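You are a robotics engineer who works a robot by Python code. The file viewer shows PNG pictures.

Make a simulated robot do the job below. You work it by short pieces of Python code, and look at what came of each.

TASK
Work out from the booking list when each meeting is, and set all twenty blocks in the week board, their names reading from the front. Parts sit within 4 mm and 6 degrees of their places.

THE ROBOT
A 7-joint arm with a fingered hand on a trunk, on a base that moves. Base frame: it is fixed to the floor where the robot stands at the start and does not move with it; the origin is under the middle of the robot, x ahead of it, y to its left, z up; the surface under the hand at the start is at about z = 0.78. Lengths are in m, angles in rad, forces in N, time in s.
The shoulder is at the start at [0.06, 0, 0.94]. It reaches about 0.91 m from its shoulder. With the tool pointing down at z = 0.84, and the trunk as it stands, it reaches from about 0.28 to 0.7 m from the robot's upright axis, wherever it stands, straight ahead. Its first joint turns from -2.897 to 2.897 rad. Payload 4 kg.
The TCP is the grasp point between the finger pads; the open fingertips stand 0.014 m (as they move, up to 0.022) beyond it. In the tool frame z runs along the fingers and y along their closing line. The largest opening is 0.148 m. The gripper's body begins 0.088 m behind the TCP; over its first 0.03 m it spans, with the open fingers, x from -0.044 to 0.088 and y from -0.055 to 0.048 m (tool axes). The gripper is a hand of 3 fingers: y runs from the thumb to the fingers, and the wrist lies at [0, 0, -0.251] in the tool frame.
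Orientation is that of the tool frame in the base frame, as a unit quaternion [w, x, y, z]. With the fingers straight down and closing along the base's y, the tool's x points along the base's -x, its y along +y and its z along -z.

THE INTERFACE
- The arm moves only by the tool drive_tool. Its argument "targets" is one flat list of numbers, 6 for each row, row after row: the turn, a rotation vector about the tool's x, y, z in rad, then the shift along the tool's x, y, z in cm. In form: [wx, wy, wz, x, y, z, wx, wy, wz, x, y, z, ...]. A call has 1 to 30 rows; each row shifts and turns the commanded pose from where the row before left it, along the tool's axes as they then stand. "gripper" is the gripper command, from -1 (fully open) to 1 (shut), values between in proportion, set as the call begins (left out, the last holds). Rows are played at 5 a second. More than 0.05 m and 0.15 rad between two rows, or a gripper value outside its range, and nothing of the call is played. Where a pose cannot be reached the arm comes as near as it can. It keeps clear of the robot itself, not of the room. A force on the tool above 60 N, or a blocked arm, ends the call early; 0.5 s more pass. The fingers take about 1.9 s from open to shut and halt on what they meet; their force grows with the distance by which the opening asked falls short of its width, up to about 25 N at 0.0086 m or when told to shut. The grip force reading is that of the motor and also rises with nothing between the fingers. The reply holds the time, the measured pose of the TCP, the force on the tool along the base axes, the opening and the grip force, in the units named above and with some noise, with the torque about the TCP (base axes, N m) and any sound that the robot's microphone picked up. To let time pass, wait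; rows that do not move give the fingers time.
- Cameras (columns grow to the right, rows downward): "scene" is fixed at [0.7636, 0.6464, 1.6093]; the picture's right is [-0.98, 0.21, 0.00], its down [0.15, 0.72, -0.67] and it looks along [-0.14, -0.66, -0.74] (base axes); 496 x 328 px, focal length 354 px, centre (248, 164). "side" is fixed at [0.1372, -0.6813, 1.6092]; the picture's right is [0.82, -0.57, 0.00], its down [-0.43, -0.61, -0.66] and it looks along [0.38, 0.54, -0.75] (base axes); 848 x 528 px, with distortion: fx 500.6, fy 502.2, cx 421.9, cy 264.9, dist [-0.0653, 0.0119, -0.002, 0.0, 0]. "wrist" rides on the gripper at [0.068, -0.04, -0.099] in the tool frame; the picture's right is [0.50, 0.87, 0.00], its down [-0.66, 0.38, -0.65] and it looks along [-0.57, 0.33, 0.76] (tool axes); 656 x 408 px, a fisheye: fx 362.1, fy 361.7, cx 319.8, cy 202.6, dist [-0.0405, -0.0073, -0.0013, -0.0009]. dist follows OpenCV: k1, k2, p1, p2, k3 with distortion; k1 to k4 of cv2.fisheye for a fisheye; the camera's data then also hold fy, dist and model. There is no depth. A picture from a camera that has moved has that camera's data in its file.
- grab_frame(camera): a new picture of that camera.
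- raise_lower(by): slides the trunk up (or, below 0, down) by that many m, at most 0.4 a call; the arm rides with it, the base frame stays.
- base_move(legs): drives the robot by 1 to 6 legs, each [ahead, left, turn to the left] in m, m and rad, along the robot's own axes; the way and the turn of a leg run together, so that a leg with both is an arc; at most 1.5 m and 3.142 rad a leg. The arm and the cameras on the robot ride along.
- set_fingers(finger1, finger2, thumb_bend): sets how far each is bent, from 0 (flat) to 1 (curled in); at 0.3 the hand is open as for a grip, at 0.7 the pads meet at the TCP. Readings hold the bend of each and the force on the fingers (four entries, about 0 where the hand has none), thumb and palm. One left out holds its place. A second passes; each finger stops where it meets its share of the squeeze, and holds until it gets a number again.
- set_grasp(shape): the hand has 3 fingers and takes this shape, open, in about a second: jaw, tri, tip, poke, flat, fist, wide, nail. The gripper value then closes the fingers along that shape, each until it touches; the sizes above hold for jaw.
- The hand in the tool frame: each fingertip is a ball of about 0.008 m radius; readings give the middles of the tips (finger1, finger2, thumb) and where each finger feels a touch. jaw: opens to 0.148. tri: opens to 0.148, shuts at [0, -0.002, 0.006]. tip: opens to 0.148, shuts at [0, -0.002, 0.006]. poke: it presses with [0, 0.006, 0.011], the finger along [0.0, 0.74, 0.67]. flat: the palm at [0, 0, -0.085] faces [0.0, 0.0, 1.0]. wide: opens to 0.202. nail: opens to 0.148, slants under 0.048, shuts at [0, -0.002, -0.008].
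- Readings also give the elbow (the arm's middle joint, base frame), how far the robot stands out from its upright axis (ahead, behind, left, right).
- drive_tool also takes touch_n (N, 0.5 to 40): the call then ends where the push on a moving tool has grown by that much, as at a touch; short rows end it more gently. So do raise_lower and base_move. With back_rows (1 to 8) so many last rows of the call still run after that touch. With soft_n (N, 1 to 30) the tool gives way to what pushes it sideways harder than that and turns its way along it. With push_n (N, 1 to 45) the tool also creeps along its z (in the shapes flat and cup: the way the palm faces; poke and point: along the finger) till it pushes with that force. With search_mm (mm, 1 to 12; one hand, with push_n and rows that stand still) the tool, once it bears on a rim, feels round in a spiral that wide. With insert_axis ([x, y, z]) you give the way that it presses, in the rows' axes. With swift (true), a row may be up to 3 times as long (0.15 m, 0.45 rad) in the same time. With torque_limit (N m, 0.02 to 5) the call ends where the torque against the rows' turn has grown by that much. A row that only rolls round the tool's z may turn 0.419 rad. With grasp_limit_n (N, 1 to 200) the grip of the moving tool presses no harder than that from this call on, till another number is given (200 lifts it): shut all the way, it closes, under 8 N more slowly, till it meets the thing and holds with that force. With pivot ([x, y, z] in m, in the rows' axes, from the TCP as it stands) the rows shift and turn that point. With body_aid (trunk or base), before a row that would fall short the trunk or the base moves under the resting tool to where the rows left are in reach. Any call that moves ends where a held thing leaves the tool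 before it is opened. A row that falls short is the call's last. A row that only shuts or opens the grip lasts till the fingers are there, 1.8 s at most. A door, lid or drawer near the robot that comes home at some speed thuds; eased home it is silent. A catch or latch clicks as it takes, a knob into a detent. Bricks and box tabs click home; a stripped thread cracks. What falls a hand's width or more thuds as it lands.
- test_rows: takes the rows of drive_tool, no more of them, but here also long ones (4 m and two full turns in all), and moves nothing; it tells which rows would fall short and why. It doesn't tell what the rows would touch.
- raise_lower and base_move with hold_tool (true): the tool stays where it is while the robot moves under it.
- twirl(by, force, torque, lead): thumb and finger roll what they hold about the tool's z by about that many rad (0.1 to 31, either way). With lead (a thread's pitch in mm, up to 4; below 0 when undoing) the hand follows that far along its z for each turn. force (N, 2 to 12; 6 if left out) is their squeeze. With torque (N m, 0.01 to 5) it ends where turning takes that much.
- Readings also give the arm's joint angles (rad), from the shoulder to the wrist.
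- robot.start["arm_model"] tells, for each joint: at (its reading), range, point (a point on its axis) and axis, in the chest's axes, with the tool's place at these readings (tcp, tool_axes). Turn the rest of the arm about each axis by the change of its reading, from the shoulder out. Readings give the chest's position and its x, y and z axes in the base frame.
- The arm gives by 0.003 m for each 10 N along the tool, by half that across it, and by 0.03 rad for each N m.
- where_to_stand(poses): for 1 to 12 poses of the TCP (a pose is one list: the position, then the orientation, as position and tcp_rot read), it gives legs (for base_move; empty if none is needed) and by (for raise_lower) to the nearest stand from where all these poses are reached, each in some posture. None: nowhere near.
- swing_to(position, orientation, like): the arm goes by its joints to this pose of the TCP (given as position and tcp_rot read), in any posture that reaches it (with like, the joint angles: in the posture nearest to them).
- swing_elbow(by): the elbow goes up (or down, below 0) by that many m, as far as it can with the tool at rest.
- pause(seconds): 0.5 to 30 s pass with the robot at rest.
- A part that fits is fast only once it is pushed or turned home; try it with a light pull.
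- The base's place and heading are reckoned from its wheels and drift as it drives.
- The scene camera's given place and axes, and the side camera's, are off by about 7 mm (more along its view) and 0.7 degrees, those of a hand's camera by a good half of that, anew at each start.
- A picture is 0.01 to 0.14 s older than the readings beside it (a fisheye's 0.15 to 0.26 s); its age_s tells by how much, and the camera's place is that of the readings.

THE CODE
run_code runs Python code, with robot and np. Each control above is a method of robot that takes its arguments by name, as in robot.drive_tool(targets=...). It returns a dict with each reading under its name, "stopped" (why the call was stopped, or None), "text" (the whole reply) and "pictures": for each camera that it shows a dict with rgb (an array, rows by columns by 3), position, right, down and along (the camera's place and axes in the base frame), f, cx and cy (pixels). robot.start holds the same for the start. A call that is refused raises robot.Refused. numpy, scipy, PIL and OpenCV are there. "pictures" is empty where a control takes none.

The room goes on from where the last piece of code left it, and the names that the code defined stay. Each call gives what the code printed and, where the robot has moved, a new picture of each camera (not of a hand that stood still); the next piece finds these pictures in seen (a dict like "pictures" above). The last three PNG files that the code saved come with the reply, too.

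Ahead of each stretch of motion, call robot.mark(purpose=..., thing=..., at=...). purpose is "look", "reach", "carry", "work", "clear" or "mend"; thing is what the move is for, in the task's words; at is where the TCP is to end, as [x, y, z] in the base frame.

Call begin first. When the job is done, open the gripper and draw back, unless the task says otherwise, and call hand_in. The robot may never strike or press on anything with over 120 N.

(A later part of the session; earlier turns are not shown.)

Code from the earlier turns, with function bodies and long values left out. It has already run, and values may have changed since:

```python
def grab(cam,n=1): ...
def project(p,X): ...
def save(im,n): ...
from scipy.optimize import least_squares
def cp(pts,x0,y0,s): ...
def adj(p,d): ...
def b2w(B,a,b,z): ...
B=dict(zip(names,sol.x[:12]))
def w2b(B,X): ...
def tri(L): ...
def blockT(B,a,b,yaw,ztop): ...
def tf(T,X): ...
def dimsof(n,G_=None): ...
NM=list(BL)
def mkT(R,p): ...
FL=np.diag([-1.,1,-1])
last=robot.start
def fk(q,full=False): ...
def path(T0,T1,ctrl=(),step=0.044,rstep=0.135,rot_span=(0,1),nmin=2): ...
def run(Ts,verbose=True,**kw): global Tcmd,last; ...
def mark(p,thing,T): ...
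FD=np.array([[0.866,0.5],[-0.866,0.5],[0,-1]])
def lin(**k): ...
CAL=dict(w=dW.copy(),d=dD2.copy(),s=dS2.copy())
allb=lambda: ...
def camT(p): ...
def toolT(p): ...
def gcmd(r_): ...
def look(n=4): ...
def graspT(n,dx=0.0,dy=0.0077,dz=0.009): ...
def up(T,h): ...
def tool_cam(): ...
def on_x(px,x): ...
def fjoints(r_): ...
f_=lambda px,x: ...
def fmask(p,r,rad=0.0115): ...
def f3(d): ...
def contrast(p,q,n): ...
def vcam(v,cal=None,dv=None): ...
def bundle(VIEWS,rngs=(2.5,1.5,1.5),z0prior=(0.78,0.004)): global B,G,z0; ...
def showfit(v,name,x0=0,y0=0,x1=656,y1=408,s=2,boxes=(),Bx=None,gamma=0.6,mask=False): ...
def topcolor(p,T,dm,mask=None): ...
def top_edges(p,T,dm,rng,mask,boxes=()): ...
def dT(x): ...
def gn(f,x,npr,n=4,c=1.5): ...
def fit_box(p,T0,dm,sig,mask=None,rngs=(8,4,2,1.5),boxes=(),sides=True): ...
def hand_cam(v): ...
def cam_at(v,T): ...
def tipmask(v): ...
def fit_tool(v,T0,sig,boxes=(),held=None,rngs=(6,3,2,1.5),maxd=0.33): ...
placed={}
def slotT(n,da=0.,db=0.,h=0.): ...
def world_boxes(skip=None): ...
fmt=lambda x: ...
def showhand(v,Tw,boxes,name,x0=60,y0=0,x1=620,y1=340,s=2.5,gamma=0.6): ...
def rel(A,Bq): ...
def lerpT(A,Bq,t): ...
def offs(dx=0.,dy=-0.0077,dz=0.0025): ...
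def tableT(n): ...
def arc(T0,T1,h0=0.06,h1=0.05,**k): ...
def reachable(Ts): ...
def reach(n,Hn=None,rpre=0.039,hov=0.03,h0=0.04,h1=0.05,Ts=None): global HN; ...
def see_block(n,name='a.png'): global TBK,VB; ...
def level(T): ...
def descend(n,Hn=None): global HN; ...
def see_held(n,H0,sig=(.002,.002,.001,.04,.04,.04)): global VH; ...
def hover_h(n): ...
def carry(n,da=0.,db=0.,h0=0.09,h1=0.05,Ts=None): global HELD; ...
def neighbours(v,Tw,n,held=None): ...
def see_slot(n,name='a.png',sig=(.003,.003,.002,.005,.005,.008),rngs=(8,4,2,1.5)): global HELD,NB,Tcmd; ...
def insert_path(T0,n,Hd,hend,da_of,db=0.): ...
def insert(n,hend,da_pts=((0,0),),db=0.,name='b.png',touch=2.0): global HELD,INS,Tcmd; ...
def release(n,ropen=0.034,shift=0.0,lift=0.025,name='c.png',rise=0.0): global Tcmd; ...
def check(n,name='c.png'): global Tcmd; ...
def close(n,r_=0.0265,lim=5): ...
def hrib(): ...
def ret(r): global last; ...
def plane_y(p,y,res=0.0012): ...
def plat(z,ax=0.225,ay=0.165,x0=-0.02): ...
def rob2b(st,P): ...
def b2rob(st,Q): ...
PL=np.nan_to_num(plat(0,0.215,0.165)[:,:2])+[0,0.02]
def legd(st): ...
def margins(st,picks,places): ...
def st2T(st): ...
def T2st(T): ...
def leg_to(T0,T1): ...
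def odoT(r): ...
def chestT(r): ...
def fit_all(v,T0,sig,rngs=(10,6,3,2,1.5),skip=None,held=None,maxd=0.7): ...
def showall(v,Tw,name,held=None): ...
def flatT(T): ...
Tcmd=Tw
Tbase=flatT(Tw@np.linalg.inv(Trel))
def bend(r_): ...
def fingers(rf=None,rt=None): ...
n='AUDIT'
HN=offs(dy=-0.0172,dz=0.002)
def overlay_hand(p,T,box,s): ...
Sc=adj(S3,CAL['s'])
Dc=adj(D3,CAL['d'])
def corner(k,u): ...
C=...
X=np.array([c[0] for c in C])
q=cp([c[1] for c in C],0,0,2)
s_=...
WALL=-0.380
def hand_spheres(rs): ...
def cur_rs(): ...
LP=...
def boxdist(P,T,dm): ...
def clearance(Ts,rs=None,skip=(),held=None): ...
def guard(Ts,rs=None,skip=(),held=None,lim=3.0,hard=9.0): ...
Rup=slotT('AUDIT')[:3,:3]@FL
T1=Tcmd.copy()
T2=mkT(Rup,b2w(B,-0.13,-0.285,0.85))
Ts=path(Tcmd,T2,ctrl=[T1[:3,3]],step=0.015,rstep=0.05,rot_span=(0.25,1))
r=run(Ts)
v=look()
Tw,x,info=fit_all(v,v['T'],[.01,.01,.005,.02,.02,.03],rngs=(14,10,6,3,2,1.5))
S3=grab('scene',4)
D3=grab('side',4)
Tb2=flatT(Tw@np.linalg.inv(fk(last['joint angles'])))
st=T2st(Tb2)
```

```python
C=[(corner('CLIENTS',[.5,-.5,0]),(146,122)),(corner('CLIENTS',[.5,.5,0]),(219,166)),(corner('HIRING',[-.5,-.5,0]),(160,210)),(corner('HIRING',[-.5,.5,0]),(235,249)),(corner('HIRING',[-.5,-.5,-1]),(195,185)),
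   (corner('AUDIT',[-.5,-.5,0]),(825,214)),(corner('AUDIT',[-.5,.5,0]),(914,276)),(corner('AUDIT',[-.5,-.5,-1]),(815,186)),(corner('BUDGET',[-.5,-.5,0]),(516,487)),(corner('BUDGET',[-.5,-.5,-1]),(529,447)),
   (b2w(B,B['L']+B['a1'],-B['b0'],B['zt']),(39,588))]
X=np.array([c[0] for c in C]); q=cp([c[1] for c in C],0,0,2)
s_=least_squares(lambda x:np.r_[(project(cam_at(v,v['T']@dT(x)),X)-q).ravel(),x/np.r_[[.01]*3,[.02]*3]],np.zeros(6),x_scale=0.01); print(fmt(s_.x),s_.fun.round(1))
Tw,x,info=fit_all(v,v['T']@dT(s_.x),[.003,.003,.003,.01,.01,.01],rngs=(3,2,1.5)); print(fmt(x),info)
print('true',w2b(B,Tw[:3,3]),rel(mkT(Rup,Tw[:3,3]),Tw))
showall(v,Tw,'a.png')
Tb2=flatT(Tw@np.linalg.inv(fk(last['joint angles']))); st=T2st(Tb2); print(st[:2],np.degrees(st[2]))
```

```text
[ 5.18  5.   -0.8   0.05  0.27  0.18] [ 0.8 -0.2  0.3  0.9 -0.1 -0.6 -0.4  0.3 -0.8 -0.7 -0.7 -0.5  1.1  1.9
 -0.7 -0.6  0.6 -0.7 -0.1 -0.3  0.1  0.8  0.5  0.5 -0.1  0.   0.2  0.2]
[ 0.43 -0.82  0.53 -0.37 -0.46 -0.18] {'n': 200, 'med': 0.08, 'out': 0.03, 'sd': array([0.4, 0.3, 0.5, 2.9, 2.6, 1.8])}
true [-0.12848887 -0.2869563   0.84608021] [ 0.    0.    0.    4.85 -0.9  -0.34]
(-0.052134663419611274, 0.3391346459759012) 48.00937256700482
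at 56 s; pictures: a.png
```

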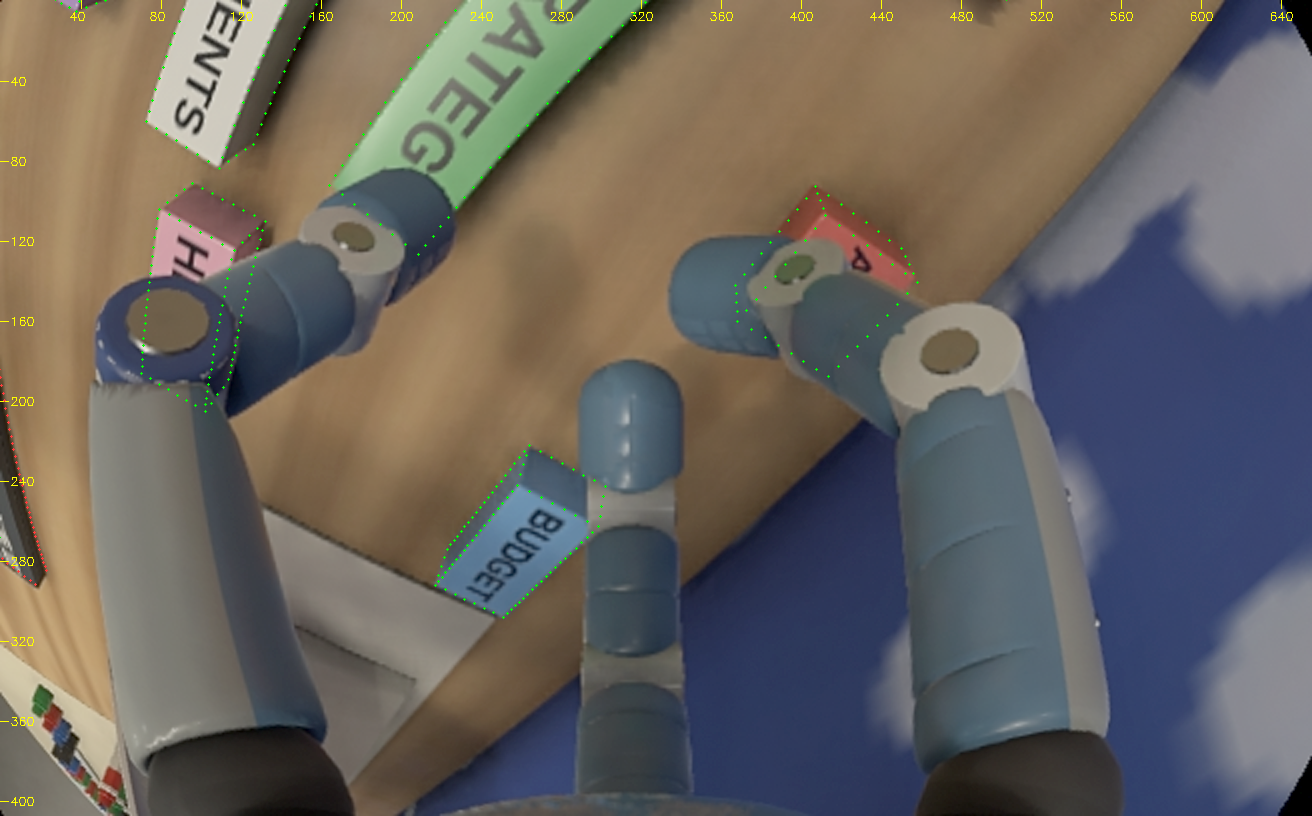

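```python
Tcmd=Tw.copy(); Tbase=Tb2
def reach(n,Hn,rpre=0.039,hov=0.03,h0=0.04,h1=0.05,Ts=None,rs=None,**kw):
    global HN
    HN=Hn; Tg=tableT(n)@np.linalg.inv(HN); Ts=Ts or arc(Tcmd,up(Tg,hov),h0,h1,rot_span=(0.05,0.9),**kw)
    rs=rs or ([rpre]*3 if rpre else None)
    print('at grasp',w2b(B,Tg[:3,3]).round(4),clearance([Tg,Tg],rs)); guard(Ts,rs)
    mark('reach',n+' block',Tg); run(Ts,**({'gripper':gcmd(rpre)} if rpre else {}))
    return see_block(n)
HN=offs(dy=0.0135,dz=0.002); Th=up(tableT(n)@np.linalg.inv(HN),0.028)
reach(n,HN,rpre=0.036,Ts=path(Tcmd,Th,step=0.009,rstep=0.03,rot_span=(0,0.7)));
```

```text
at grasp [-0.1368 -0.3169  0.8005] {'AUDIT': 4.6, 'STRATEGY': 13.7, 'wall': 15.1}
clearance {'wall': 15.1, 'AUDIT': 18.6, 'STRATEGY': 28.7}
t=57.8 pos=[0.9295, -0.0002, 0.8295] F=[0.1, 0.0, -0.1] w=0.0550 gf=0.1 bend=[0.55, 0.55, 0.55] ff=[0.1, 0.0, 0.1, 0.0, 0.1, 0.0] stop=None err mm [-8.1 -5.3  1. ] deg [ 0.32  0.53 -0.42]
seen AUDIT [-2.12  2.48 -1.51  0.06  0.05  0.77] {'n': 71, 'med': 0.15, 'out': 0.0, 'sd': array([0.3, 0.2, 0.5, 4.6, 4.7, 7.6])}
at 58 s; pictures: scene, wrist, side, a.png
```

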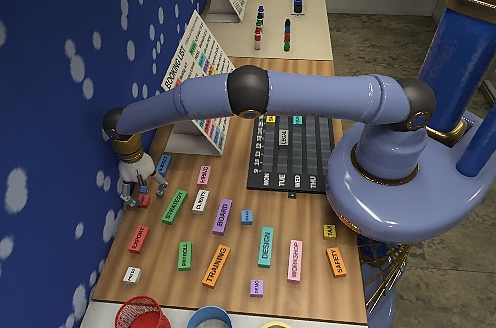

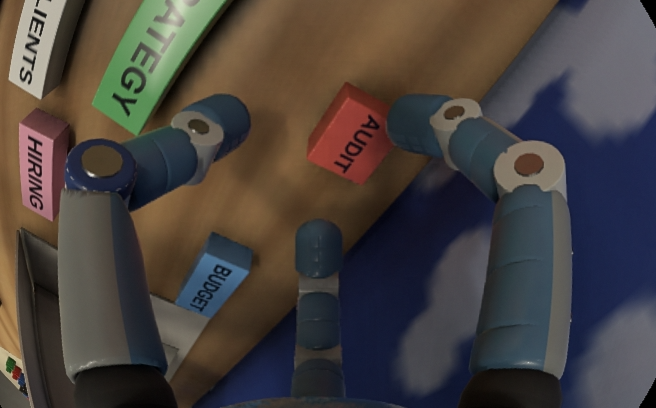

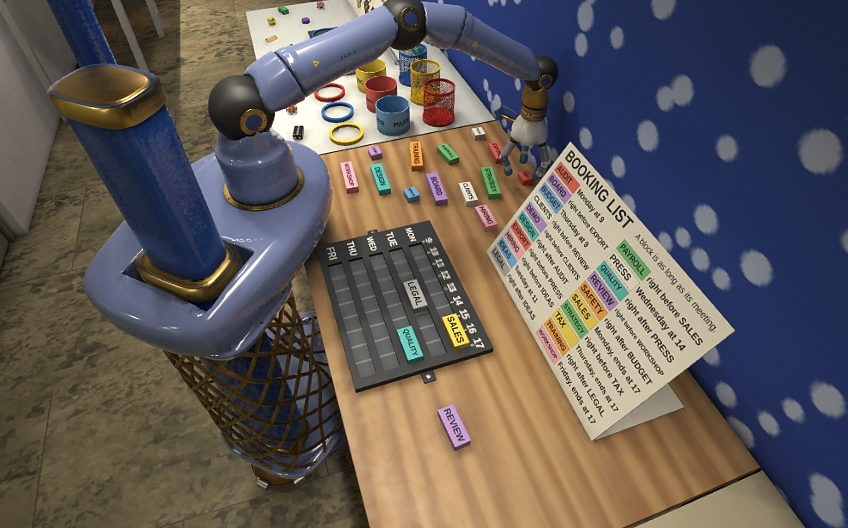

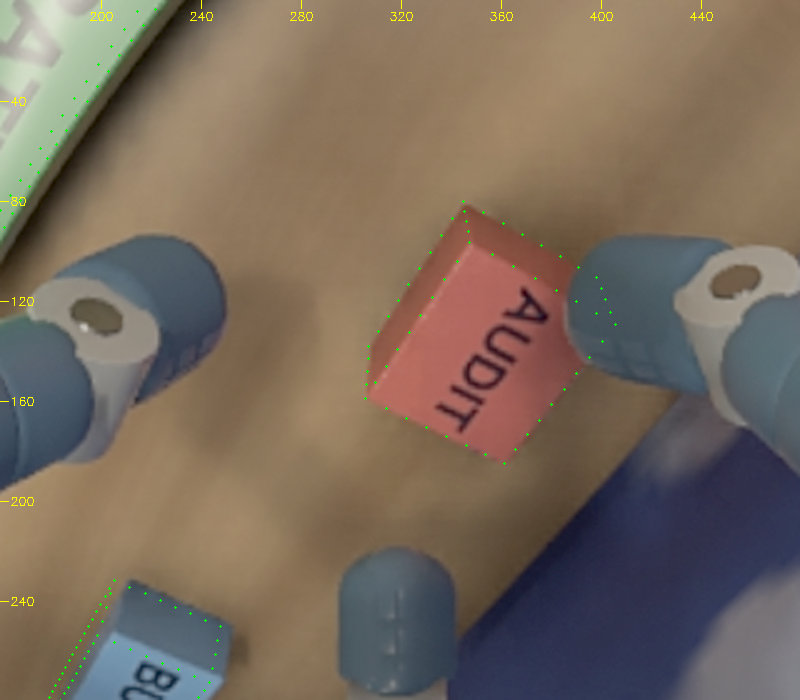

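```python
def descend(n,Hn=None,touch=None,rs=None):
    global HN,Tcmd,TBK
    if Hn is not None: HN=Hn
    d=tableT(n)[:3,3]-TBK[:3,3]; Tcmd=Tcmd.copy(); Tcmd[:3,3]+=d; TBK=level(TBK); TBK[:3,3]+=d
    Tg=TBK@np.linalg.inv(HN); Ts=path(Tcmd,Tg,ctrl=[Tg[:3,3]+[0,0,0.022]],step=0.013 if not touch else 0.006,rot_span=(0,0.6))
    guard(Ts,rs,skip=(n,),lim=2.0)
    mark('reach',n+' block',Tg); r=run(Ts,**({'touch_n':touch} if touch else {}))
    if r['stopped']: raise RuntimeError(r['stopped'])
    v=look(); H,x,info=fit_box(hand_cam(v),HN,dimsof(n),[.002,.002,.002,.006,.006,.02],tipmask(v),rngs=(7,4,2,1.5)); print('before closing',fmt(x),info)
    return x
x=descend(n,touch=4.0)
```

```text
clearance {'STRATEGY': 13.8, 'wall': 15.1}
t=59.9 pos=[0.9328, 0.0009, 0.8004] F=[-0.1, -0.3, -0.5] w=0.0550 gf=0.1 bend=[0.55, 0.55, 0.55] ff=[0.0, 0.1, 0.0, 0.0, 0.0, 0.0] stop=None err mm [-4.7 -4.  -0.1] deg [ 0.09  0.07 -0.05]
before closing [-0.12 -0.12  0.33  0.14  0.02 -0.13] {'n': 72, 'med': 0.12, 'out': 0.0, 'sd': array([0.2, 0.2, 0.4, 4.9, 5.2, 6.1])}
at 60 s; pictures: scene, wrist, side
```

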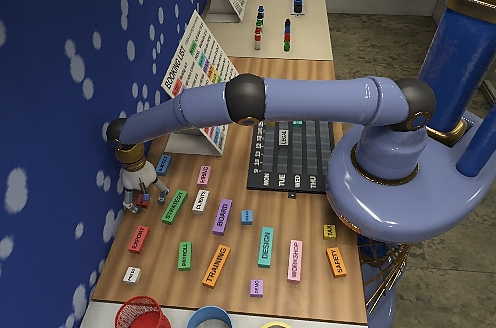

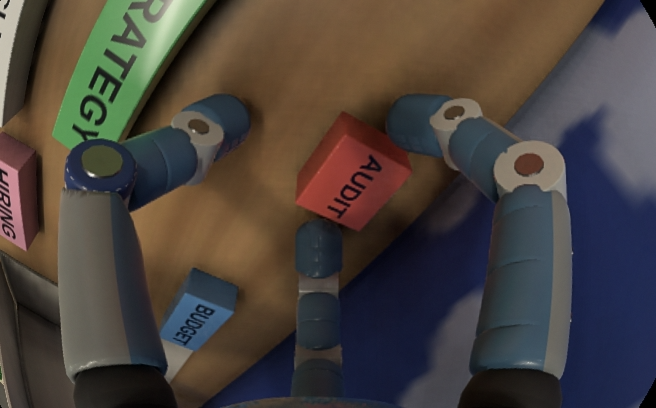

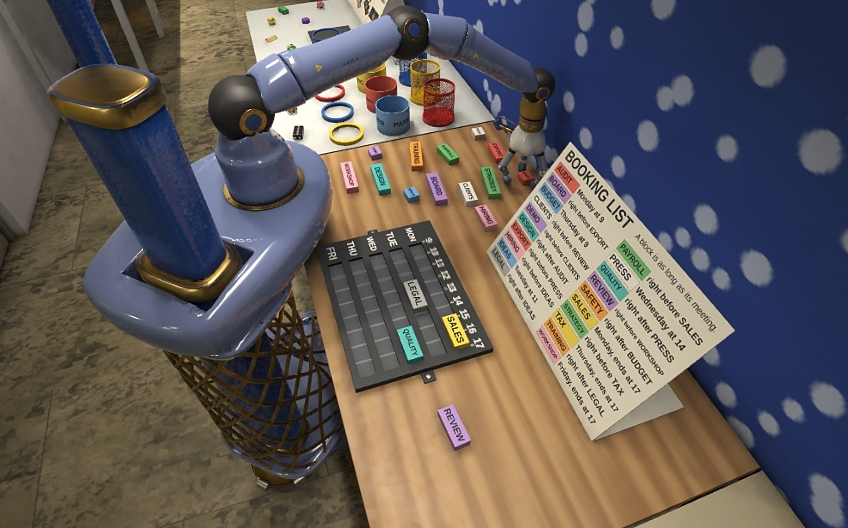

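```python
r=fingers(0.024,0.009)
HELD=see_held(n,HN)
showhand(VH,Tcmd,[(Tcmd@HELD,dimsof(n))],'a.png',200,50,480,300,3.5)
```

```text
t=61.2 pos=[0.9328, 0.0008, 0.8005] F=[0.7, 0.5, 1.1] w=0.0348 gf=0.9 bend=[0.59, 0.59, 0.62] ff=[1.3, 1.3, 0.0, 0.0, 0.0, 0.0] stop=None [0.2777, 0.1087, 0.544] [0.2791, 0.1071, 1.1377] [0.572, 0.33, 0.321, 0.496] [0.553, 1.319, -0.513, 0.911, 0.59, 1.033, -0.195]
tips [[0.0254, 0.0129, 0.0069], [-0.0241, 0.0133, 0.0072], [0.0002, -0.0293, 0.0098]] touch [[0.0175, 0.0135, 0.0071], [-0.0167, 0.0127, 0.0064], None]
held [ 0.82 -0.9   0.79  1.02  0.27  0.4 ] {'n': 60, 'med': 0.11, 'out': 0.0, 'sd': array([ 0.3,  0.2,  0.4,  9. , 11.2,  7. ])} z 0.0012
at 61 s; pictures: scene, wrist, side, a.png
```

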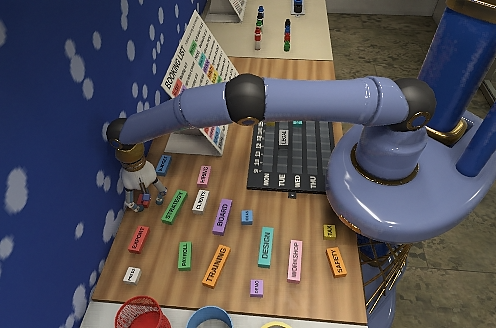

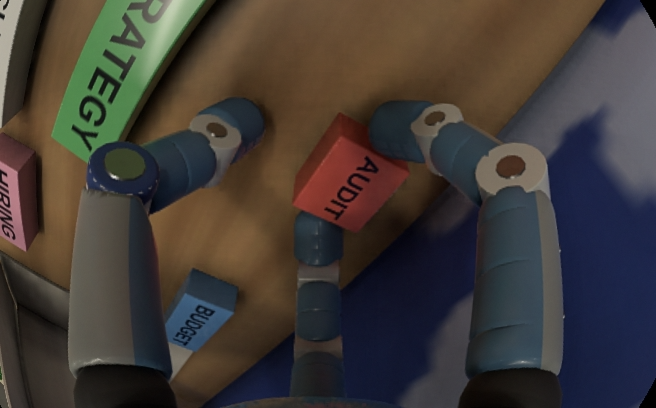

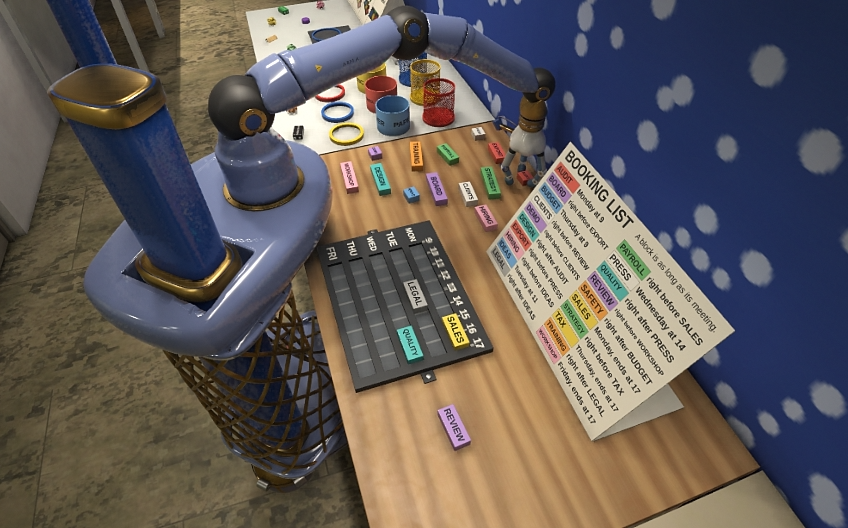

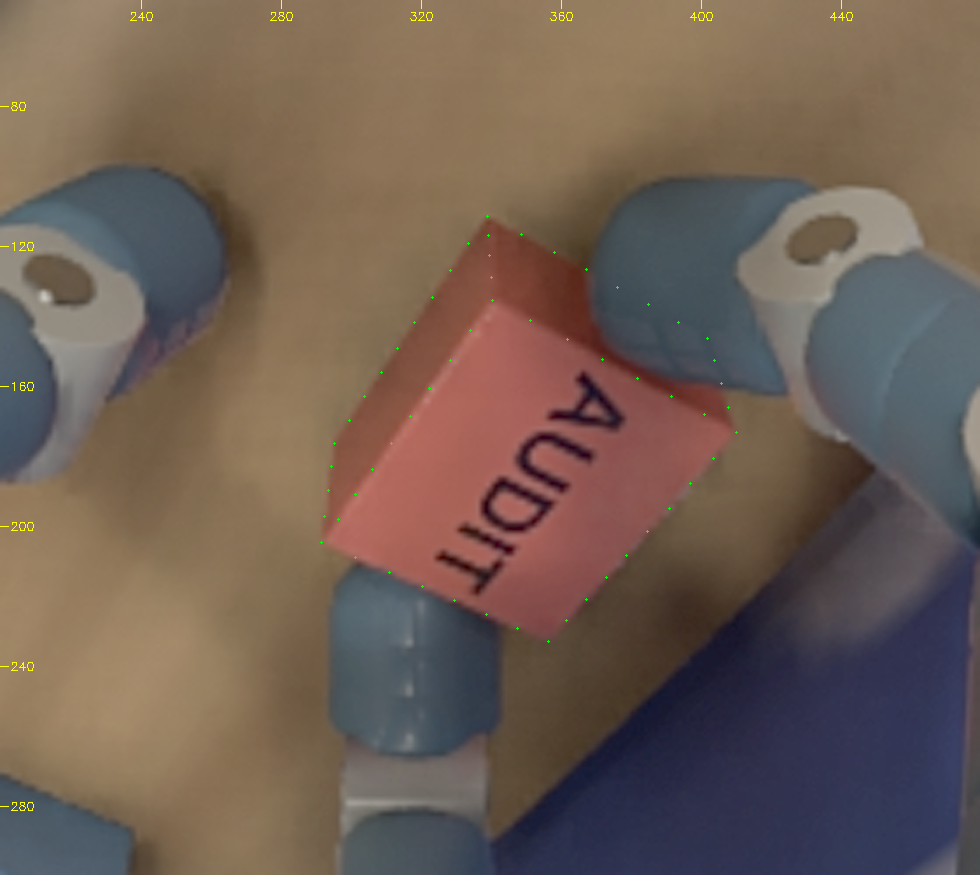

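```python
r=robot.pause(seconds=1.0); ret(r); print(r['fingertips'],r.get('touch'))
HELD=see_held(n,HELD)
showhand(VH,Tcmd,[(Tcmd@HELD,dimsof(n))],'a.png',200,50,480,300,3.5)
```

```text
t=62.2 pos=[0.9327, 0.0008, 0.8007] F=[-0.5, 0.0, 0.2] w=0.0275 gf=3.0 bend=[0.59, 0.6, 0.66] ff=[3.1, 3.3, 0.0, 0.1, 0.1, 0.0] stop=None [0.2777, 0.1087, 0.544] [0.279, 0.1071, 1.1377] [0.571, 0.33, 0.321, 0.495] [0.553, 1.319, -0.513, 0.911, 0.59, 1.033, -0.195]
[[0.024, 0.0144, 0.0069], [-0.0232, 0.0129, 0.007], [-0.0003, -0.0208, 0.0093]] [[0.0183, 0.0146, 0.0067], [-0.0162, 0.0133, 0.0073], None]
held [-0.39 -0.8  -0.08 -0.67 -0.51 -1.55] {'n': 57, 'med': 0.1, 'out': 0.0, 'sd': array([ 0.3,  0.2,  0.5,  9. , 12.7,  7.9])} z 0.0013
at 62 s; pictures: scene, wrist, side, a.png
```

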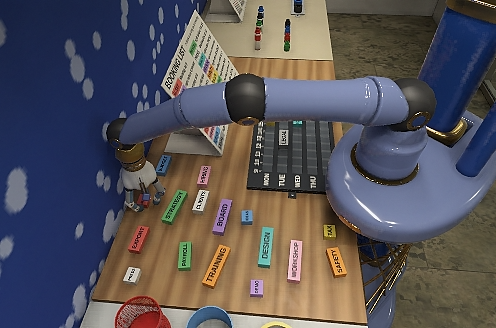

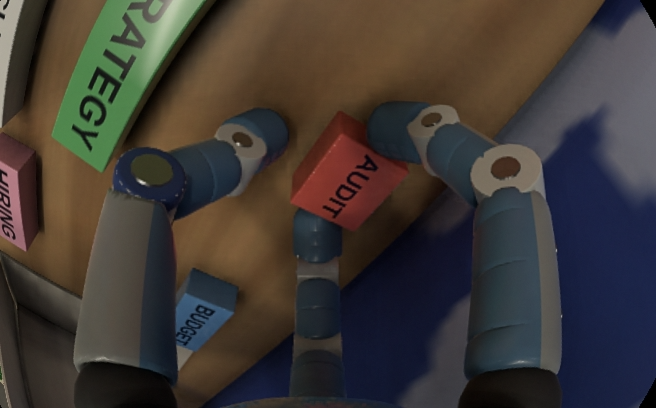

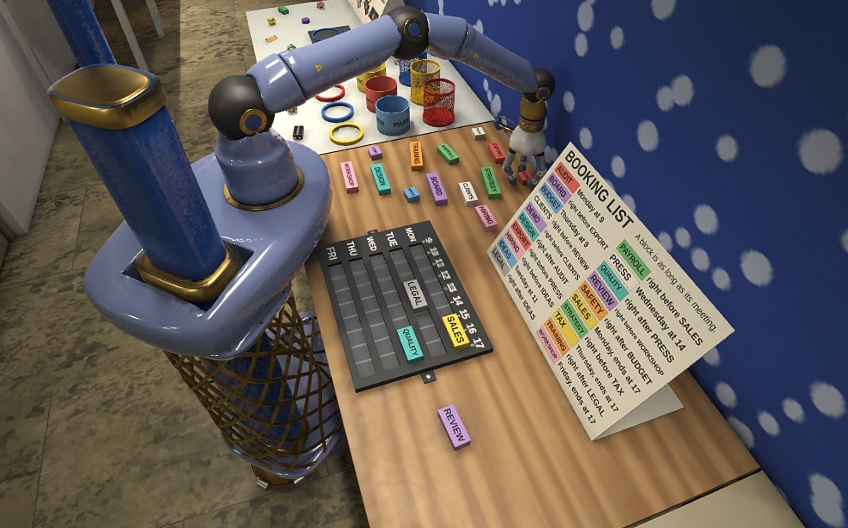

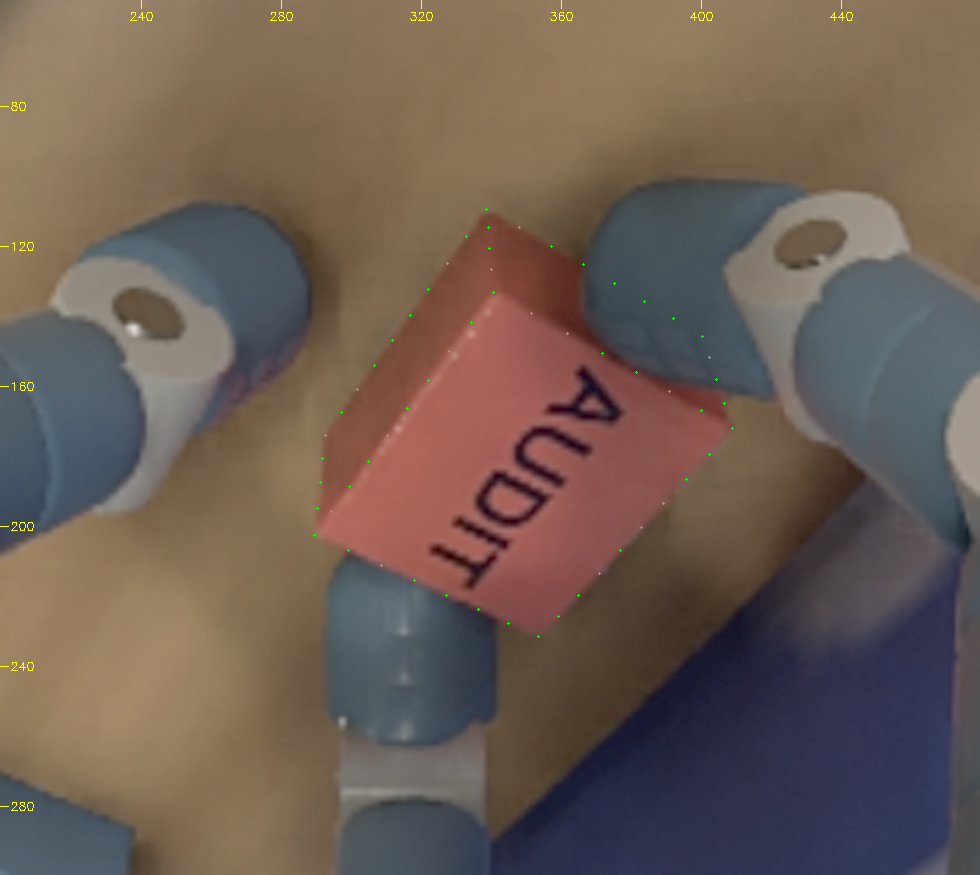

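```python
def carry(n,da=0.,db=0.,h0=0.09,h1=0.05,Ts=None,step=0.04,pull=0.0):
    global HELD
    HELD=see_held(n,HELD if HELD is not None else HN)
    Hl=mkT(HELD[:3,:3] if TILTED else FL,HELD[:3,3])
    Tp=slotT(n,da,db,hover_h(n))@np.linalg.inv(Hl)
    if Ts is None:
        d=np.linalg.norm((Tp[:3,3]-Tcmd[:3,3])[:2]); f=min(1,0.5+d/0.5); eb=b2w(B,0,1,0)-b2w(B,0,0,0)
        Ts=path(Tcmd,Tp,ctrl=[Tcmd[:3,3]+[0,0,h0*f]+eb*pull,Tp[:3,3]+[0,0,h1*f]],rot_span=(0.1,0.9),step=step)
    guard(Ts,skip=(n,),held=(HELD,dimsof(n)),lim=1.5)
    mark('carry',n+' block',up(Tp,-0.02)); r=run(Ts); print('tips',r['fingertips'],'touch',r.get('touch'),r['joint angles'],r['chest position'])
    if r['stopped']: raise RuntimeError(r['stopped'])
    see_slot(n,sig=(.004,.004,.003,.008,.008,.01),rngs=(10,6,3,2,1.5))
TILTED=False
r=fingers(rt=0.0105)
carry(n,da=0.0008,pull=0.01)
```

```text
t=63.0 pos=[0.9327, 0.0008, 0.8007] F=[0.6, -0.3, -0.4] w=0.0205 gf=2.9 bend=[0.59, 0.59, 0.68] ff=[2.6, 2.7, 0.0, 0.0, 0.1, 0.0] stop=None [0.2777, 0.1087, 0.544] [0.279, 0.1071, 1.1377] [0.571, 0.33, 0.321, 0.495] [0.553, 1.319, -0.513, 0.911, 0.59, 1.033, -0.195]
tips [[0.024, 0.0144, 0.0069], [-0.0245, 0.0127, 0.007], [-0.0003, -0.0121, 0.0062]] touch [[0.018, 0.0147, 0.0072], [-0.0161, 0.0127, 0.007], None]
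held [ 0.23  0.26 -0.24 -0.11  0.47  0.3 ] {'n': 53, 'med': 0.12, 'out': 0.0, 'sd': array([ 0.3,  0.2,  0.5, 11. , 11.8,  7.4])} z 0.0015
clearance {'board': 13.9, 'wall': 16.1}
t=66.1 pos=[0.5574, -0.0496, 0.8284] F=[0.6, -0.9, -0.8] w=0.0207 gf=3.3 bend=[0.59, 0.6, 0.68] ff=[2.5, 2.6, 0.0, 0.0, 0.1, 0.0] stop=None err mm [-5.7 -3.8 -0. ] deg [ 0.28  0.21 -0.14]
tips [[0.024, 0.0144, 0.0069], [-0.0236, 0.0125, 0.0062], [-0.0003, -0.0121, 0.0062]] touch [[0.0179, 0.0132, 0.0065], [-0.0172, 0.0127, 0.0065], None] [1.033, 0.614, -0.209, 2.419, 0.777, 0.175, -1.14] [0.2789, 0.107, 1.1373]
held [-0.56  0.11  0.03  0.37 -0.41 -0.93] {'n': 51, 'med': 0.12, 'out': 0.0, 'sd': array([ 0.3,  0.2,  0.5, 10.7, 12.9,  8.1])} z 0.0015
tool [-0.05  0.85  0.91  0.23  0.19 -0.02] {'n': 297, 'med': 0.14, 'out': 0.03, 'sd': array([0.1, 0.1, 0.2, 1.4, 1.4, 0.9])}
block in slot frame [ 0.29  0.97 20.07  0.37  0.01 -1.76]
at 66 s; pictures: scene, wrist, side, a.png
```

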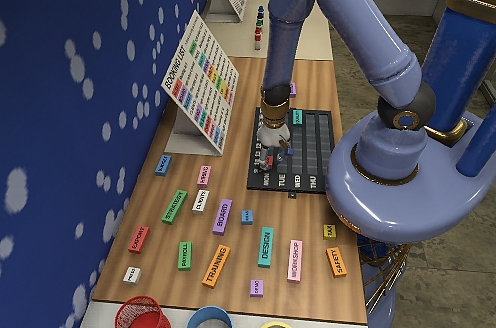

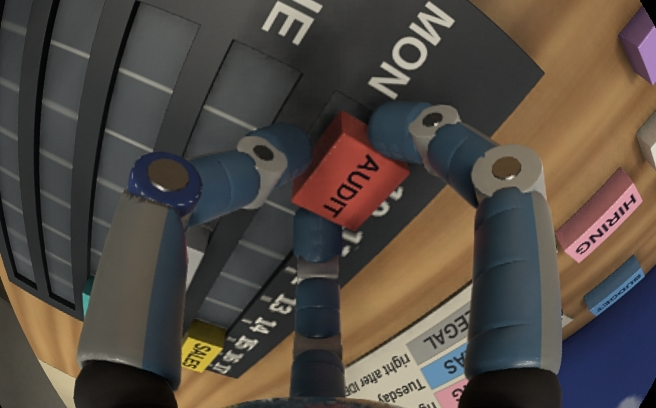

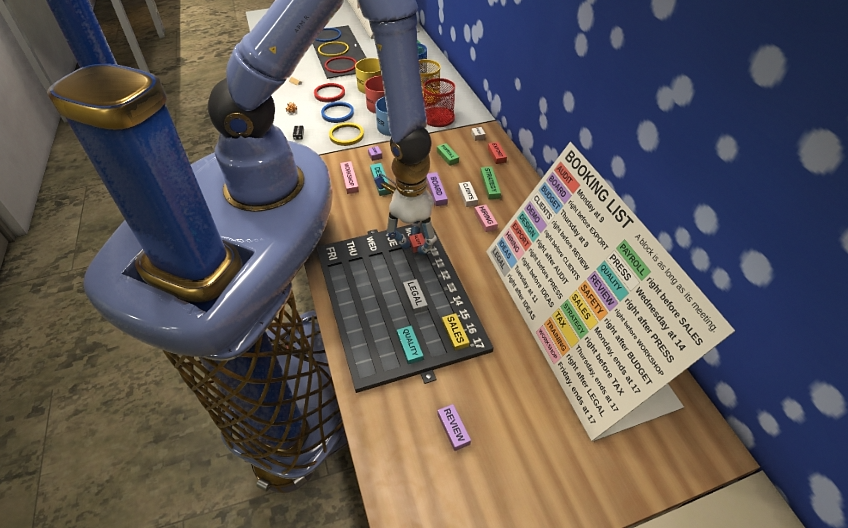

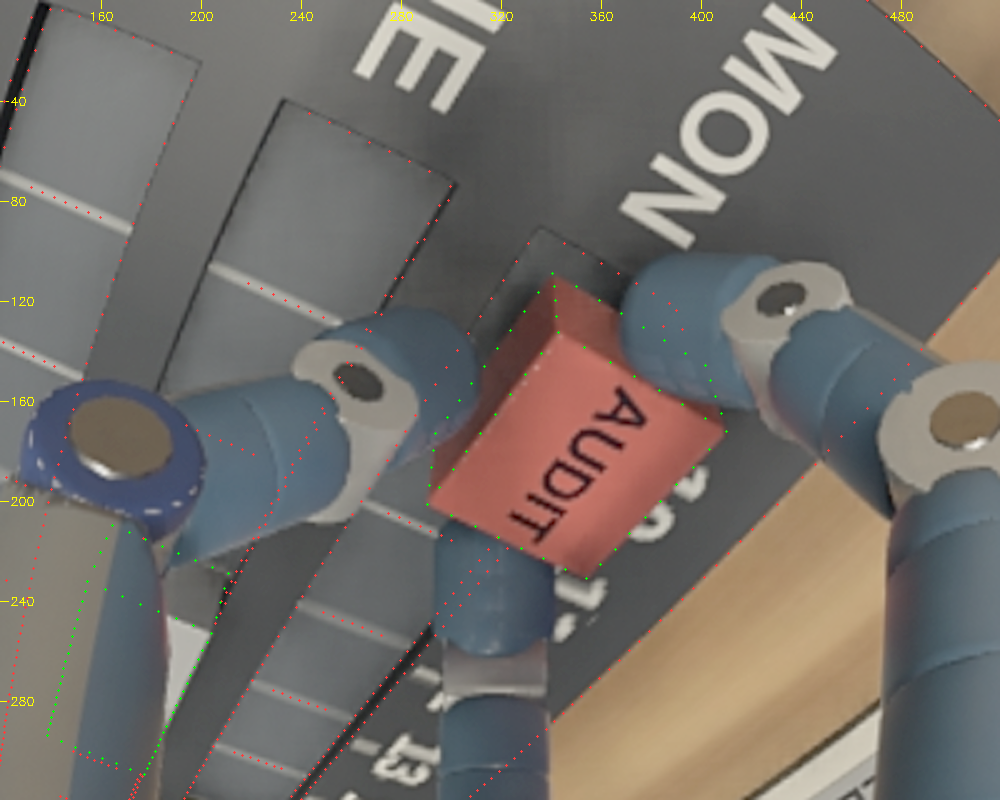

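```python
def insert(n,hend,da_pts=((0,0),),db=0.,name='b.png',touch=2.0):
    global Tcmd,HELD,INS
    hp=np.array(sorted(da_pts))/1000
    Ts=insert_path(Tcmd,n,HELD,hend,lambda h:np.interp(h,hp[:,0],hp[:,1]),db); reachable(Ts)
    zr0=0.5*(VH['T'][2,3]+last['position'][2])-Tcmd[2,3]
    mark('carry',n+' block',Ts[-1]); r=run(Ts,touch_n=touch); print('touch',r.get('touch'))
    v=look(); T0=Ts[-1].copy()
    if r['stopped']: T0[2,3]=max(T0[2,3],0.5*(v['T'][2,3]+r['position'][2])-zr0)
    H,x,info=fit_box(hand_cam(v),HELD,dimsof(n),[.002,.002,.001,.04,.04,.04],tipmask(v),sides=False); print('held',fmt(x),info)
    Tw,x,info=fit_tool(v,T0,[.002,.002,.003,.005,.005,.008],world_boxes(n),(H,dimsof(n)),(10,5,3,1.5) if r['stopped'] else (6,3,2,1.5)); print('tool',fmt(x),info)
    HELD=H; Tcmd=Tw; INS=rel(slotT(n),Tw@H); print('block in slot frame',INS)
    showhand(v,Tw,world_boxes(n)+[(Tw@H,dimsof(n))],name,180,10,480,290,3); return INS
insert(n,0.0028,[(6.8,0.7),(4,-1.0)])
```

```text
t=68.4 pos=[0.558, -0.0476, 0.8138] F=[0.4, 0.5, 0.7] w=0.0210 gf=2.1 bend=[0.59, 0.59, 0.68] ff=[2.7, 2.7, 0.1, 0.1, 0.0, 0.0] stop=stopped in row 8: the force on the tool changed by as much as was asked; the commanded pose now lies on the row's line, as far along as the tool got err mm [-5.3 -2.7  3.5] deg [-0.02 -0.   -0.19]
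touch [[0.0175, 0.0152, 0.0075], [-0.0165, 0.0138, 0.0074], None]
held [ 0.15  1.13 -0.07 -2.83 -0.1  -0.14] {'n': 42, 'med': 0.12, 'out': 0.0, 'sd': array([ 0.4,  0.3,  0.7, 13.6, 12.7,  7.8])}
tool [-0.85 -0.72  1.13 -0.05  0.04 -0.04] {'n': 300, 'med': 0.11, 'out': 0.04, 'sd': array([0.1, 0.1, 0.1, 1.3, 1.2, 0.8])}
block in slot frame [ 0.    0.43  5.34 -2.78 -0.06 -0.1 ]
at 68 s; pictures: scene, wrist, side, b.png
```

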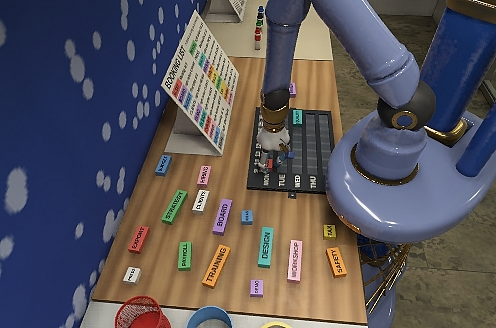

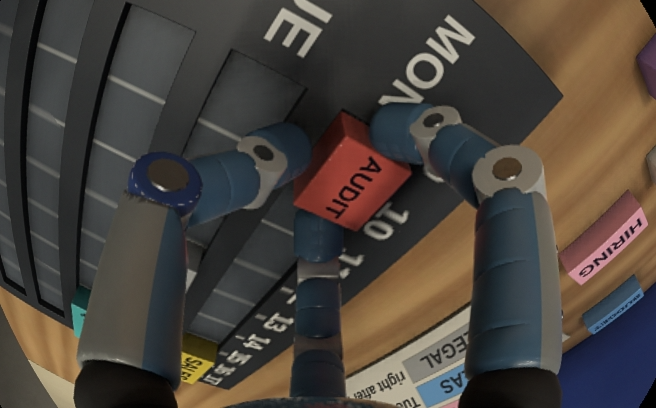

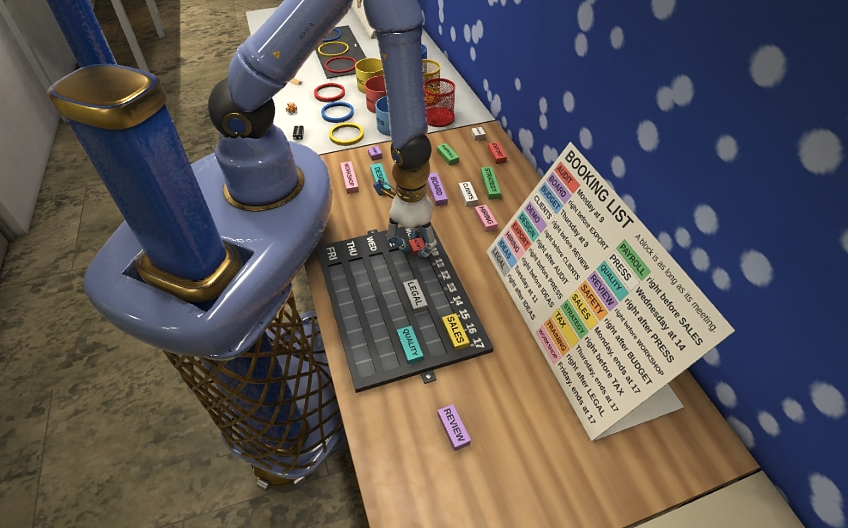

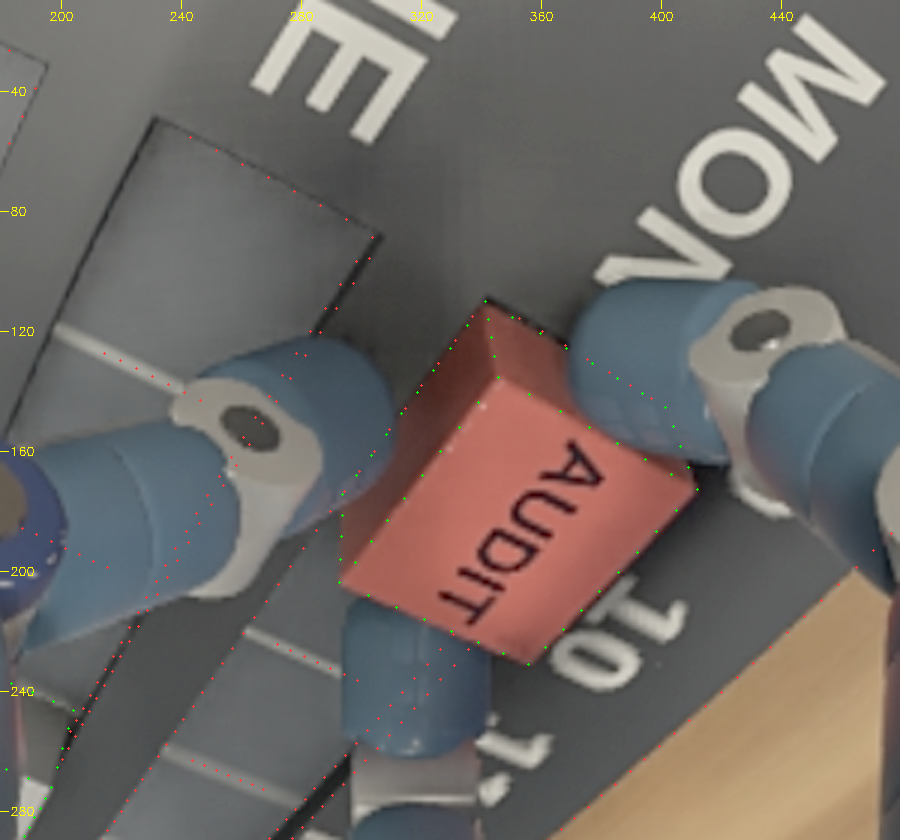

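```python
def nudge(n,dx,dy,dz,name='b.png',touch=2.5):
    """dx along the row, dy away from the front, dz up (mm), the sideways part first"""
    global Tcmd,HELD,INS
    R=slotT(n)[:3,:3]; T1=Tcmd.copy(); T1[:3,3]+=R@np.array([dx,dy,0.3])/1000
    k=max(1,int(np.ceil(abs(dz)/1.5))); Ts=[Tcmd,T1]+[up(T1,(dz-0.3)/1000*(i+1)/k) for i in range(k)]
    mark('carry',n+' block',Ts[-1]); r=run(Ts,touch_n=touch); print('touch',r.get('touch')); v=look()
    H,x,info=fit_box(hand_cam(v),HELD,dimsof(n),[.002,.002,.001,.05,.04,.04],tipmask(v),sides=False); print('held',fmt(x),info)
    Tw,x,info=fit_tool(v,Ts[-1],[.002,.002,.003,.005,.005,.008],world_boxes(n),(H,dimsof(n)),(8,4,2,1.5)); print('tool',fmt(x),info)
    HELD=H; Tcmd=Tw; INS=rel(slotT(n),Tw@H); print('block in slot frame',INS)
    showhand(v,Tw,world_boxes(n)+[(Tw@H,dimsof(n))],name,180,10,480,290,3); return INS
nudge(n,-0.4,1.1,-2.6)
```

```text
t=69.3 pos=[0.5586, -0.048, 0.8111] F=[0.0, -0.1, 0.7] w=0.0210 gf=2.6 bend=[0.59, 0.59, 0.68] ff=[2.9, 2.7, 0.1, 0.1, 0.1, 0.0] stop=None err mm [-4.9 -2.5  0.8] deg [-0.04  0.06 -0.23]
touch [[0.018, 0.0145, 0.008], [-0.0164, 0.0133, 0.0078], None]
held [-0.04 -0.38  0.07 -0.26 -0.07  0.06] {'n': 42, 'med': 0.12, 'out': 0.0, 'sd': array([ 0.4,  0.4,  0.7, 13.3, 13. ,  8.1])}
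tool [ 0.36 -0.12 -0.95  0.   -0.02 -0.01] {'n': 295, 'med': 0.12, 'out': 0.03, 'sd': array([0.1, 0.1, 0.1, 1.3, 1.2, 0.8])}
block in slot frame [-0.8   1.04  3.78 -3.04 -0.15 -0.03]
at 69 s; pictures: scene, wrist, side, b.png
```

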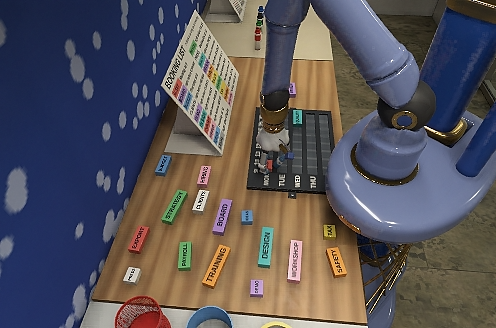

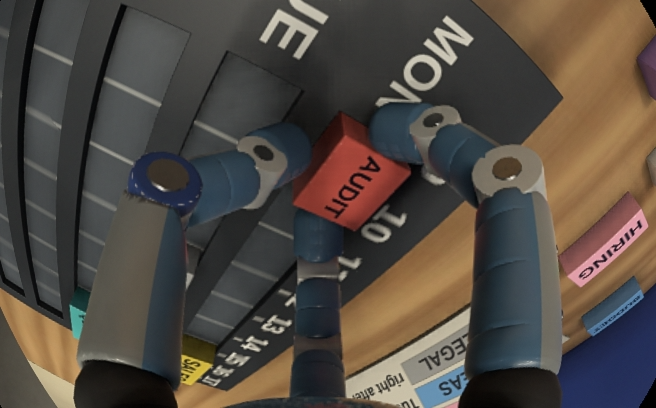

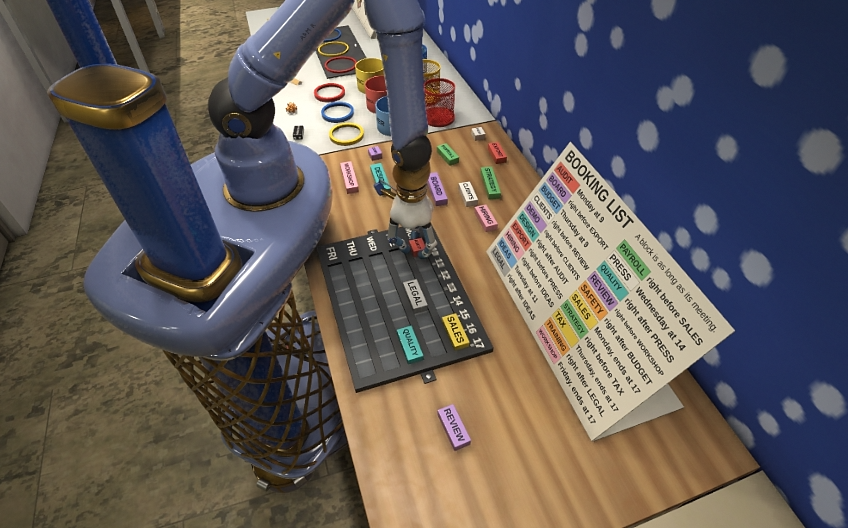

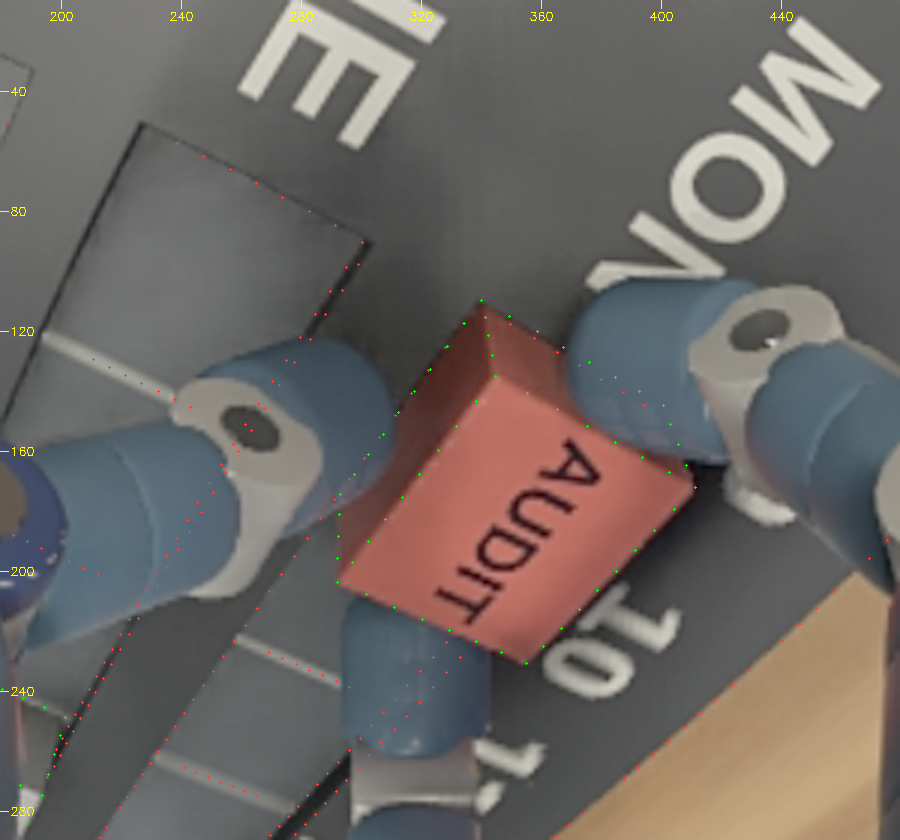

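```python
release(n,0.034,rise=0.001)
```

```text
t=71.7 pos=[0.5591, -0.0469, 0.8369] F=[0.0, -0.2, 0.4] w=0.0517 gf=0.0 bend=[0.56, 0.56, 0.56] ff=[0.1, 0.0, 0.0, 0.0, 0.1, 0.0] stop=None err mm [-4.4 -1.8 -0.4] deg [-0.02  0.05 -0.24]
tool [ 0.95  0.43  1.65 -0.1   0.01  0.08] {'n': 299, 'med': 0.14, 'out': 0.03, 'sd': array([0.1, 0.1, 0.2, 1.3, 1.5, 0.9])}
PLACED AUDIT [-0.47  0.66 -0.25  0.15 -0.11  0.1 ] {'n': 51, 'med': 0.07, 'out': 0.0, 'sd': array([ 0.6,  0.4,  1.2, 20.2, 18.1,  7.9])}
  if flat [-0.58  0.57 -0.01 -0.    0.    0.1 ] 0.11 0.0
at 72 s; pictures: scene, wrist, side, c.png
```

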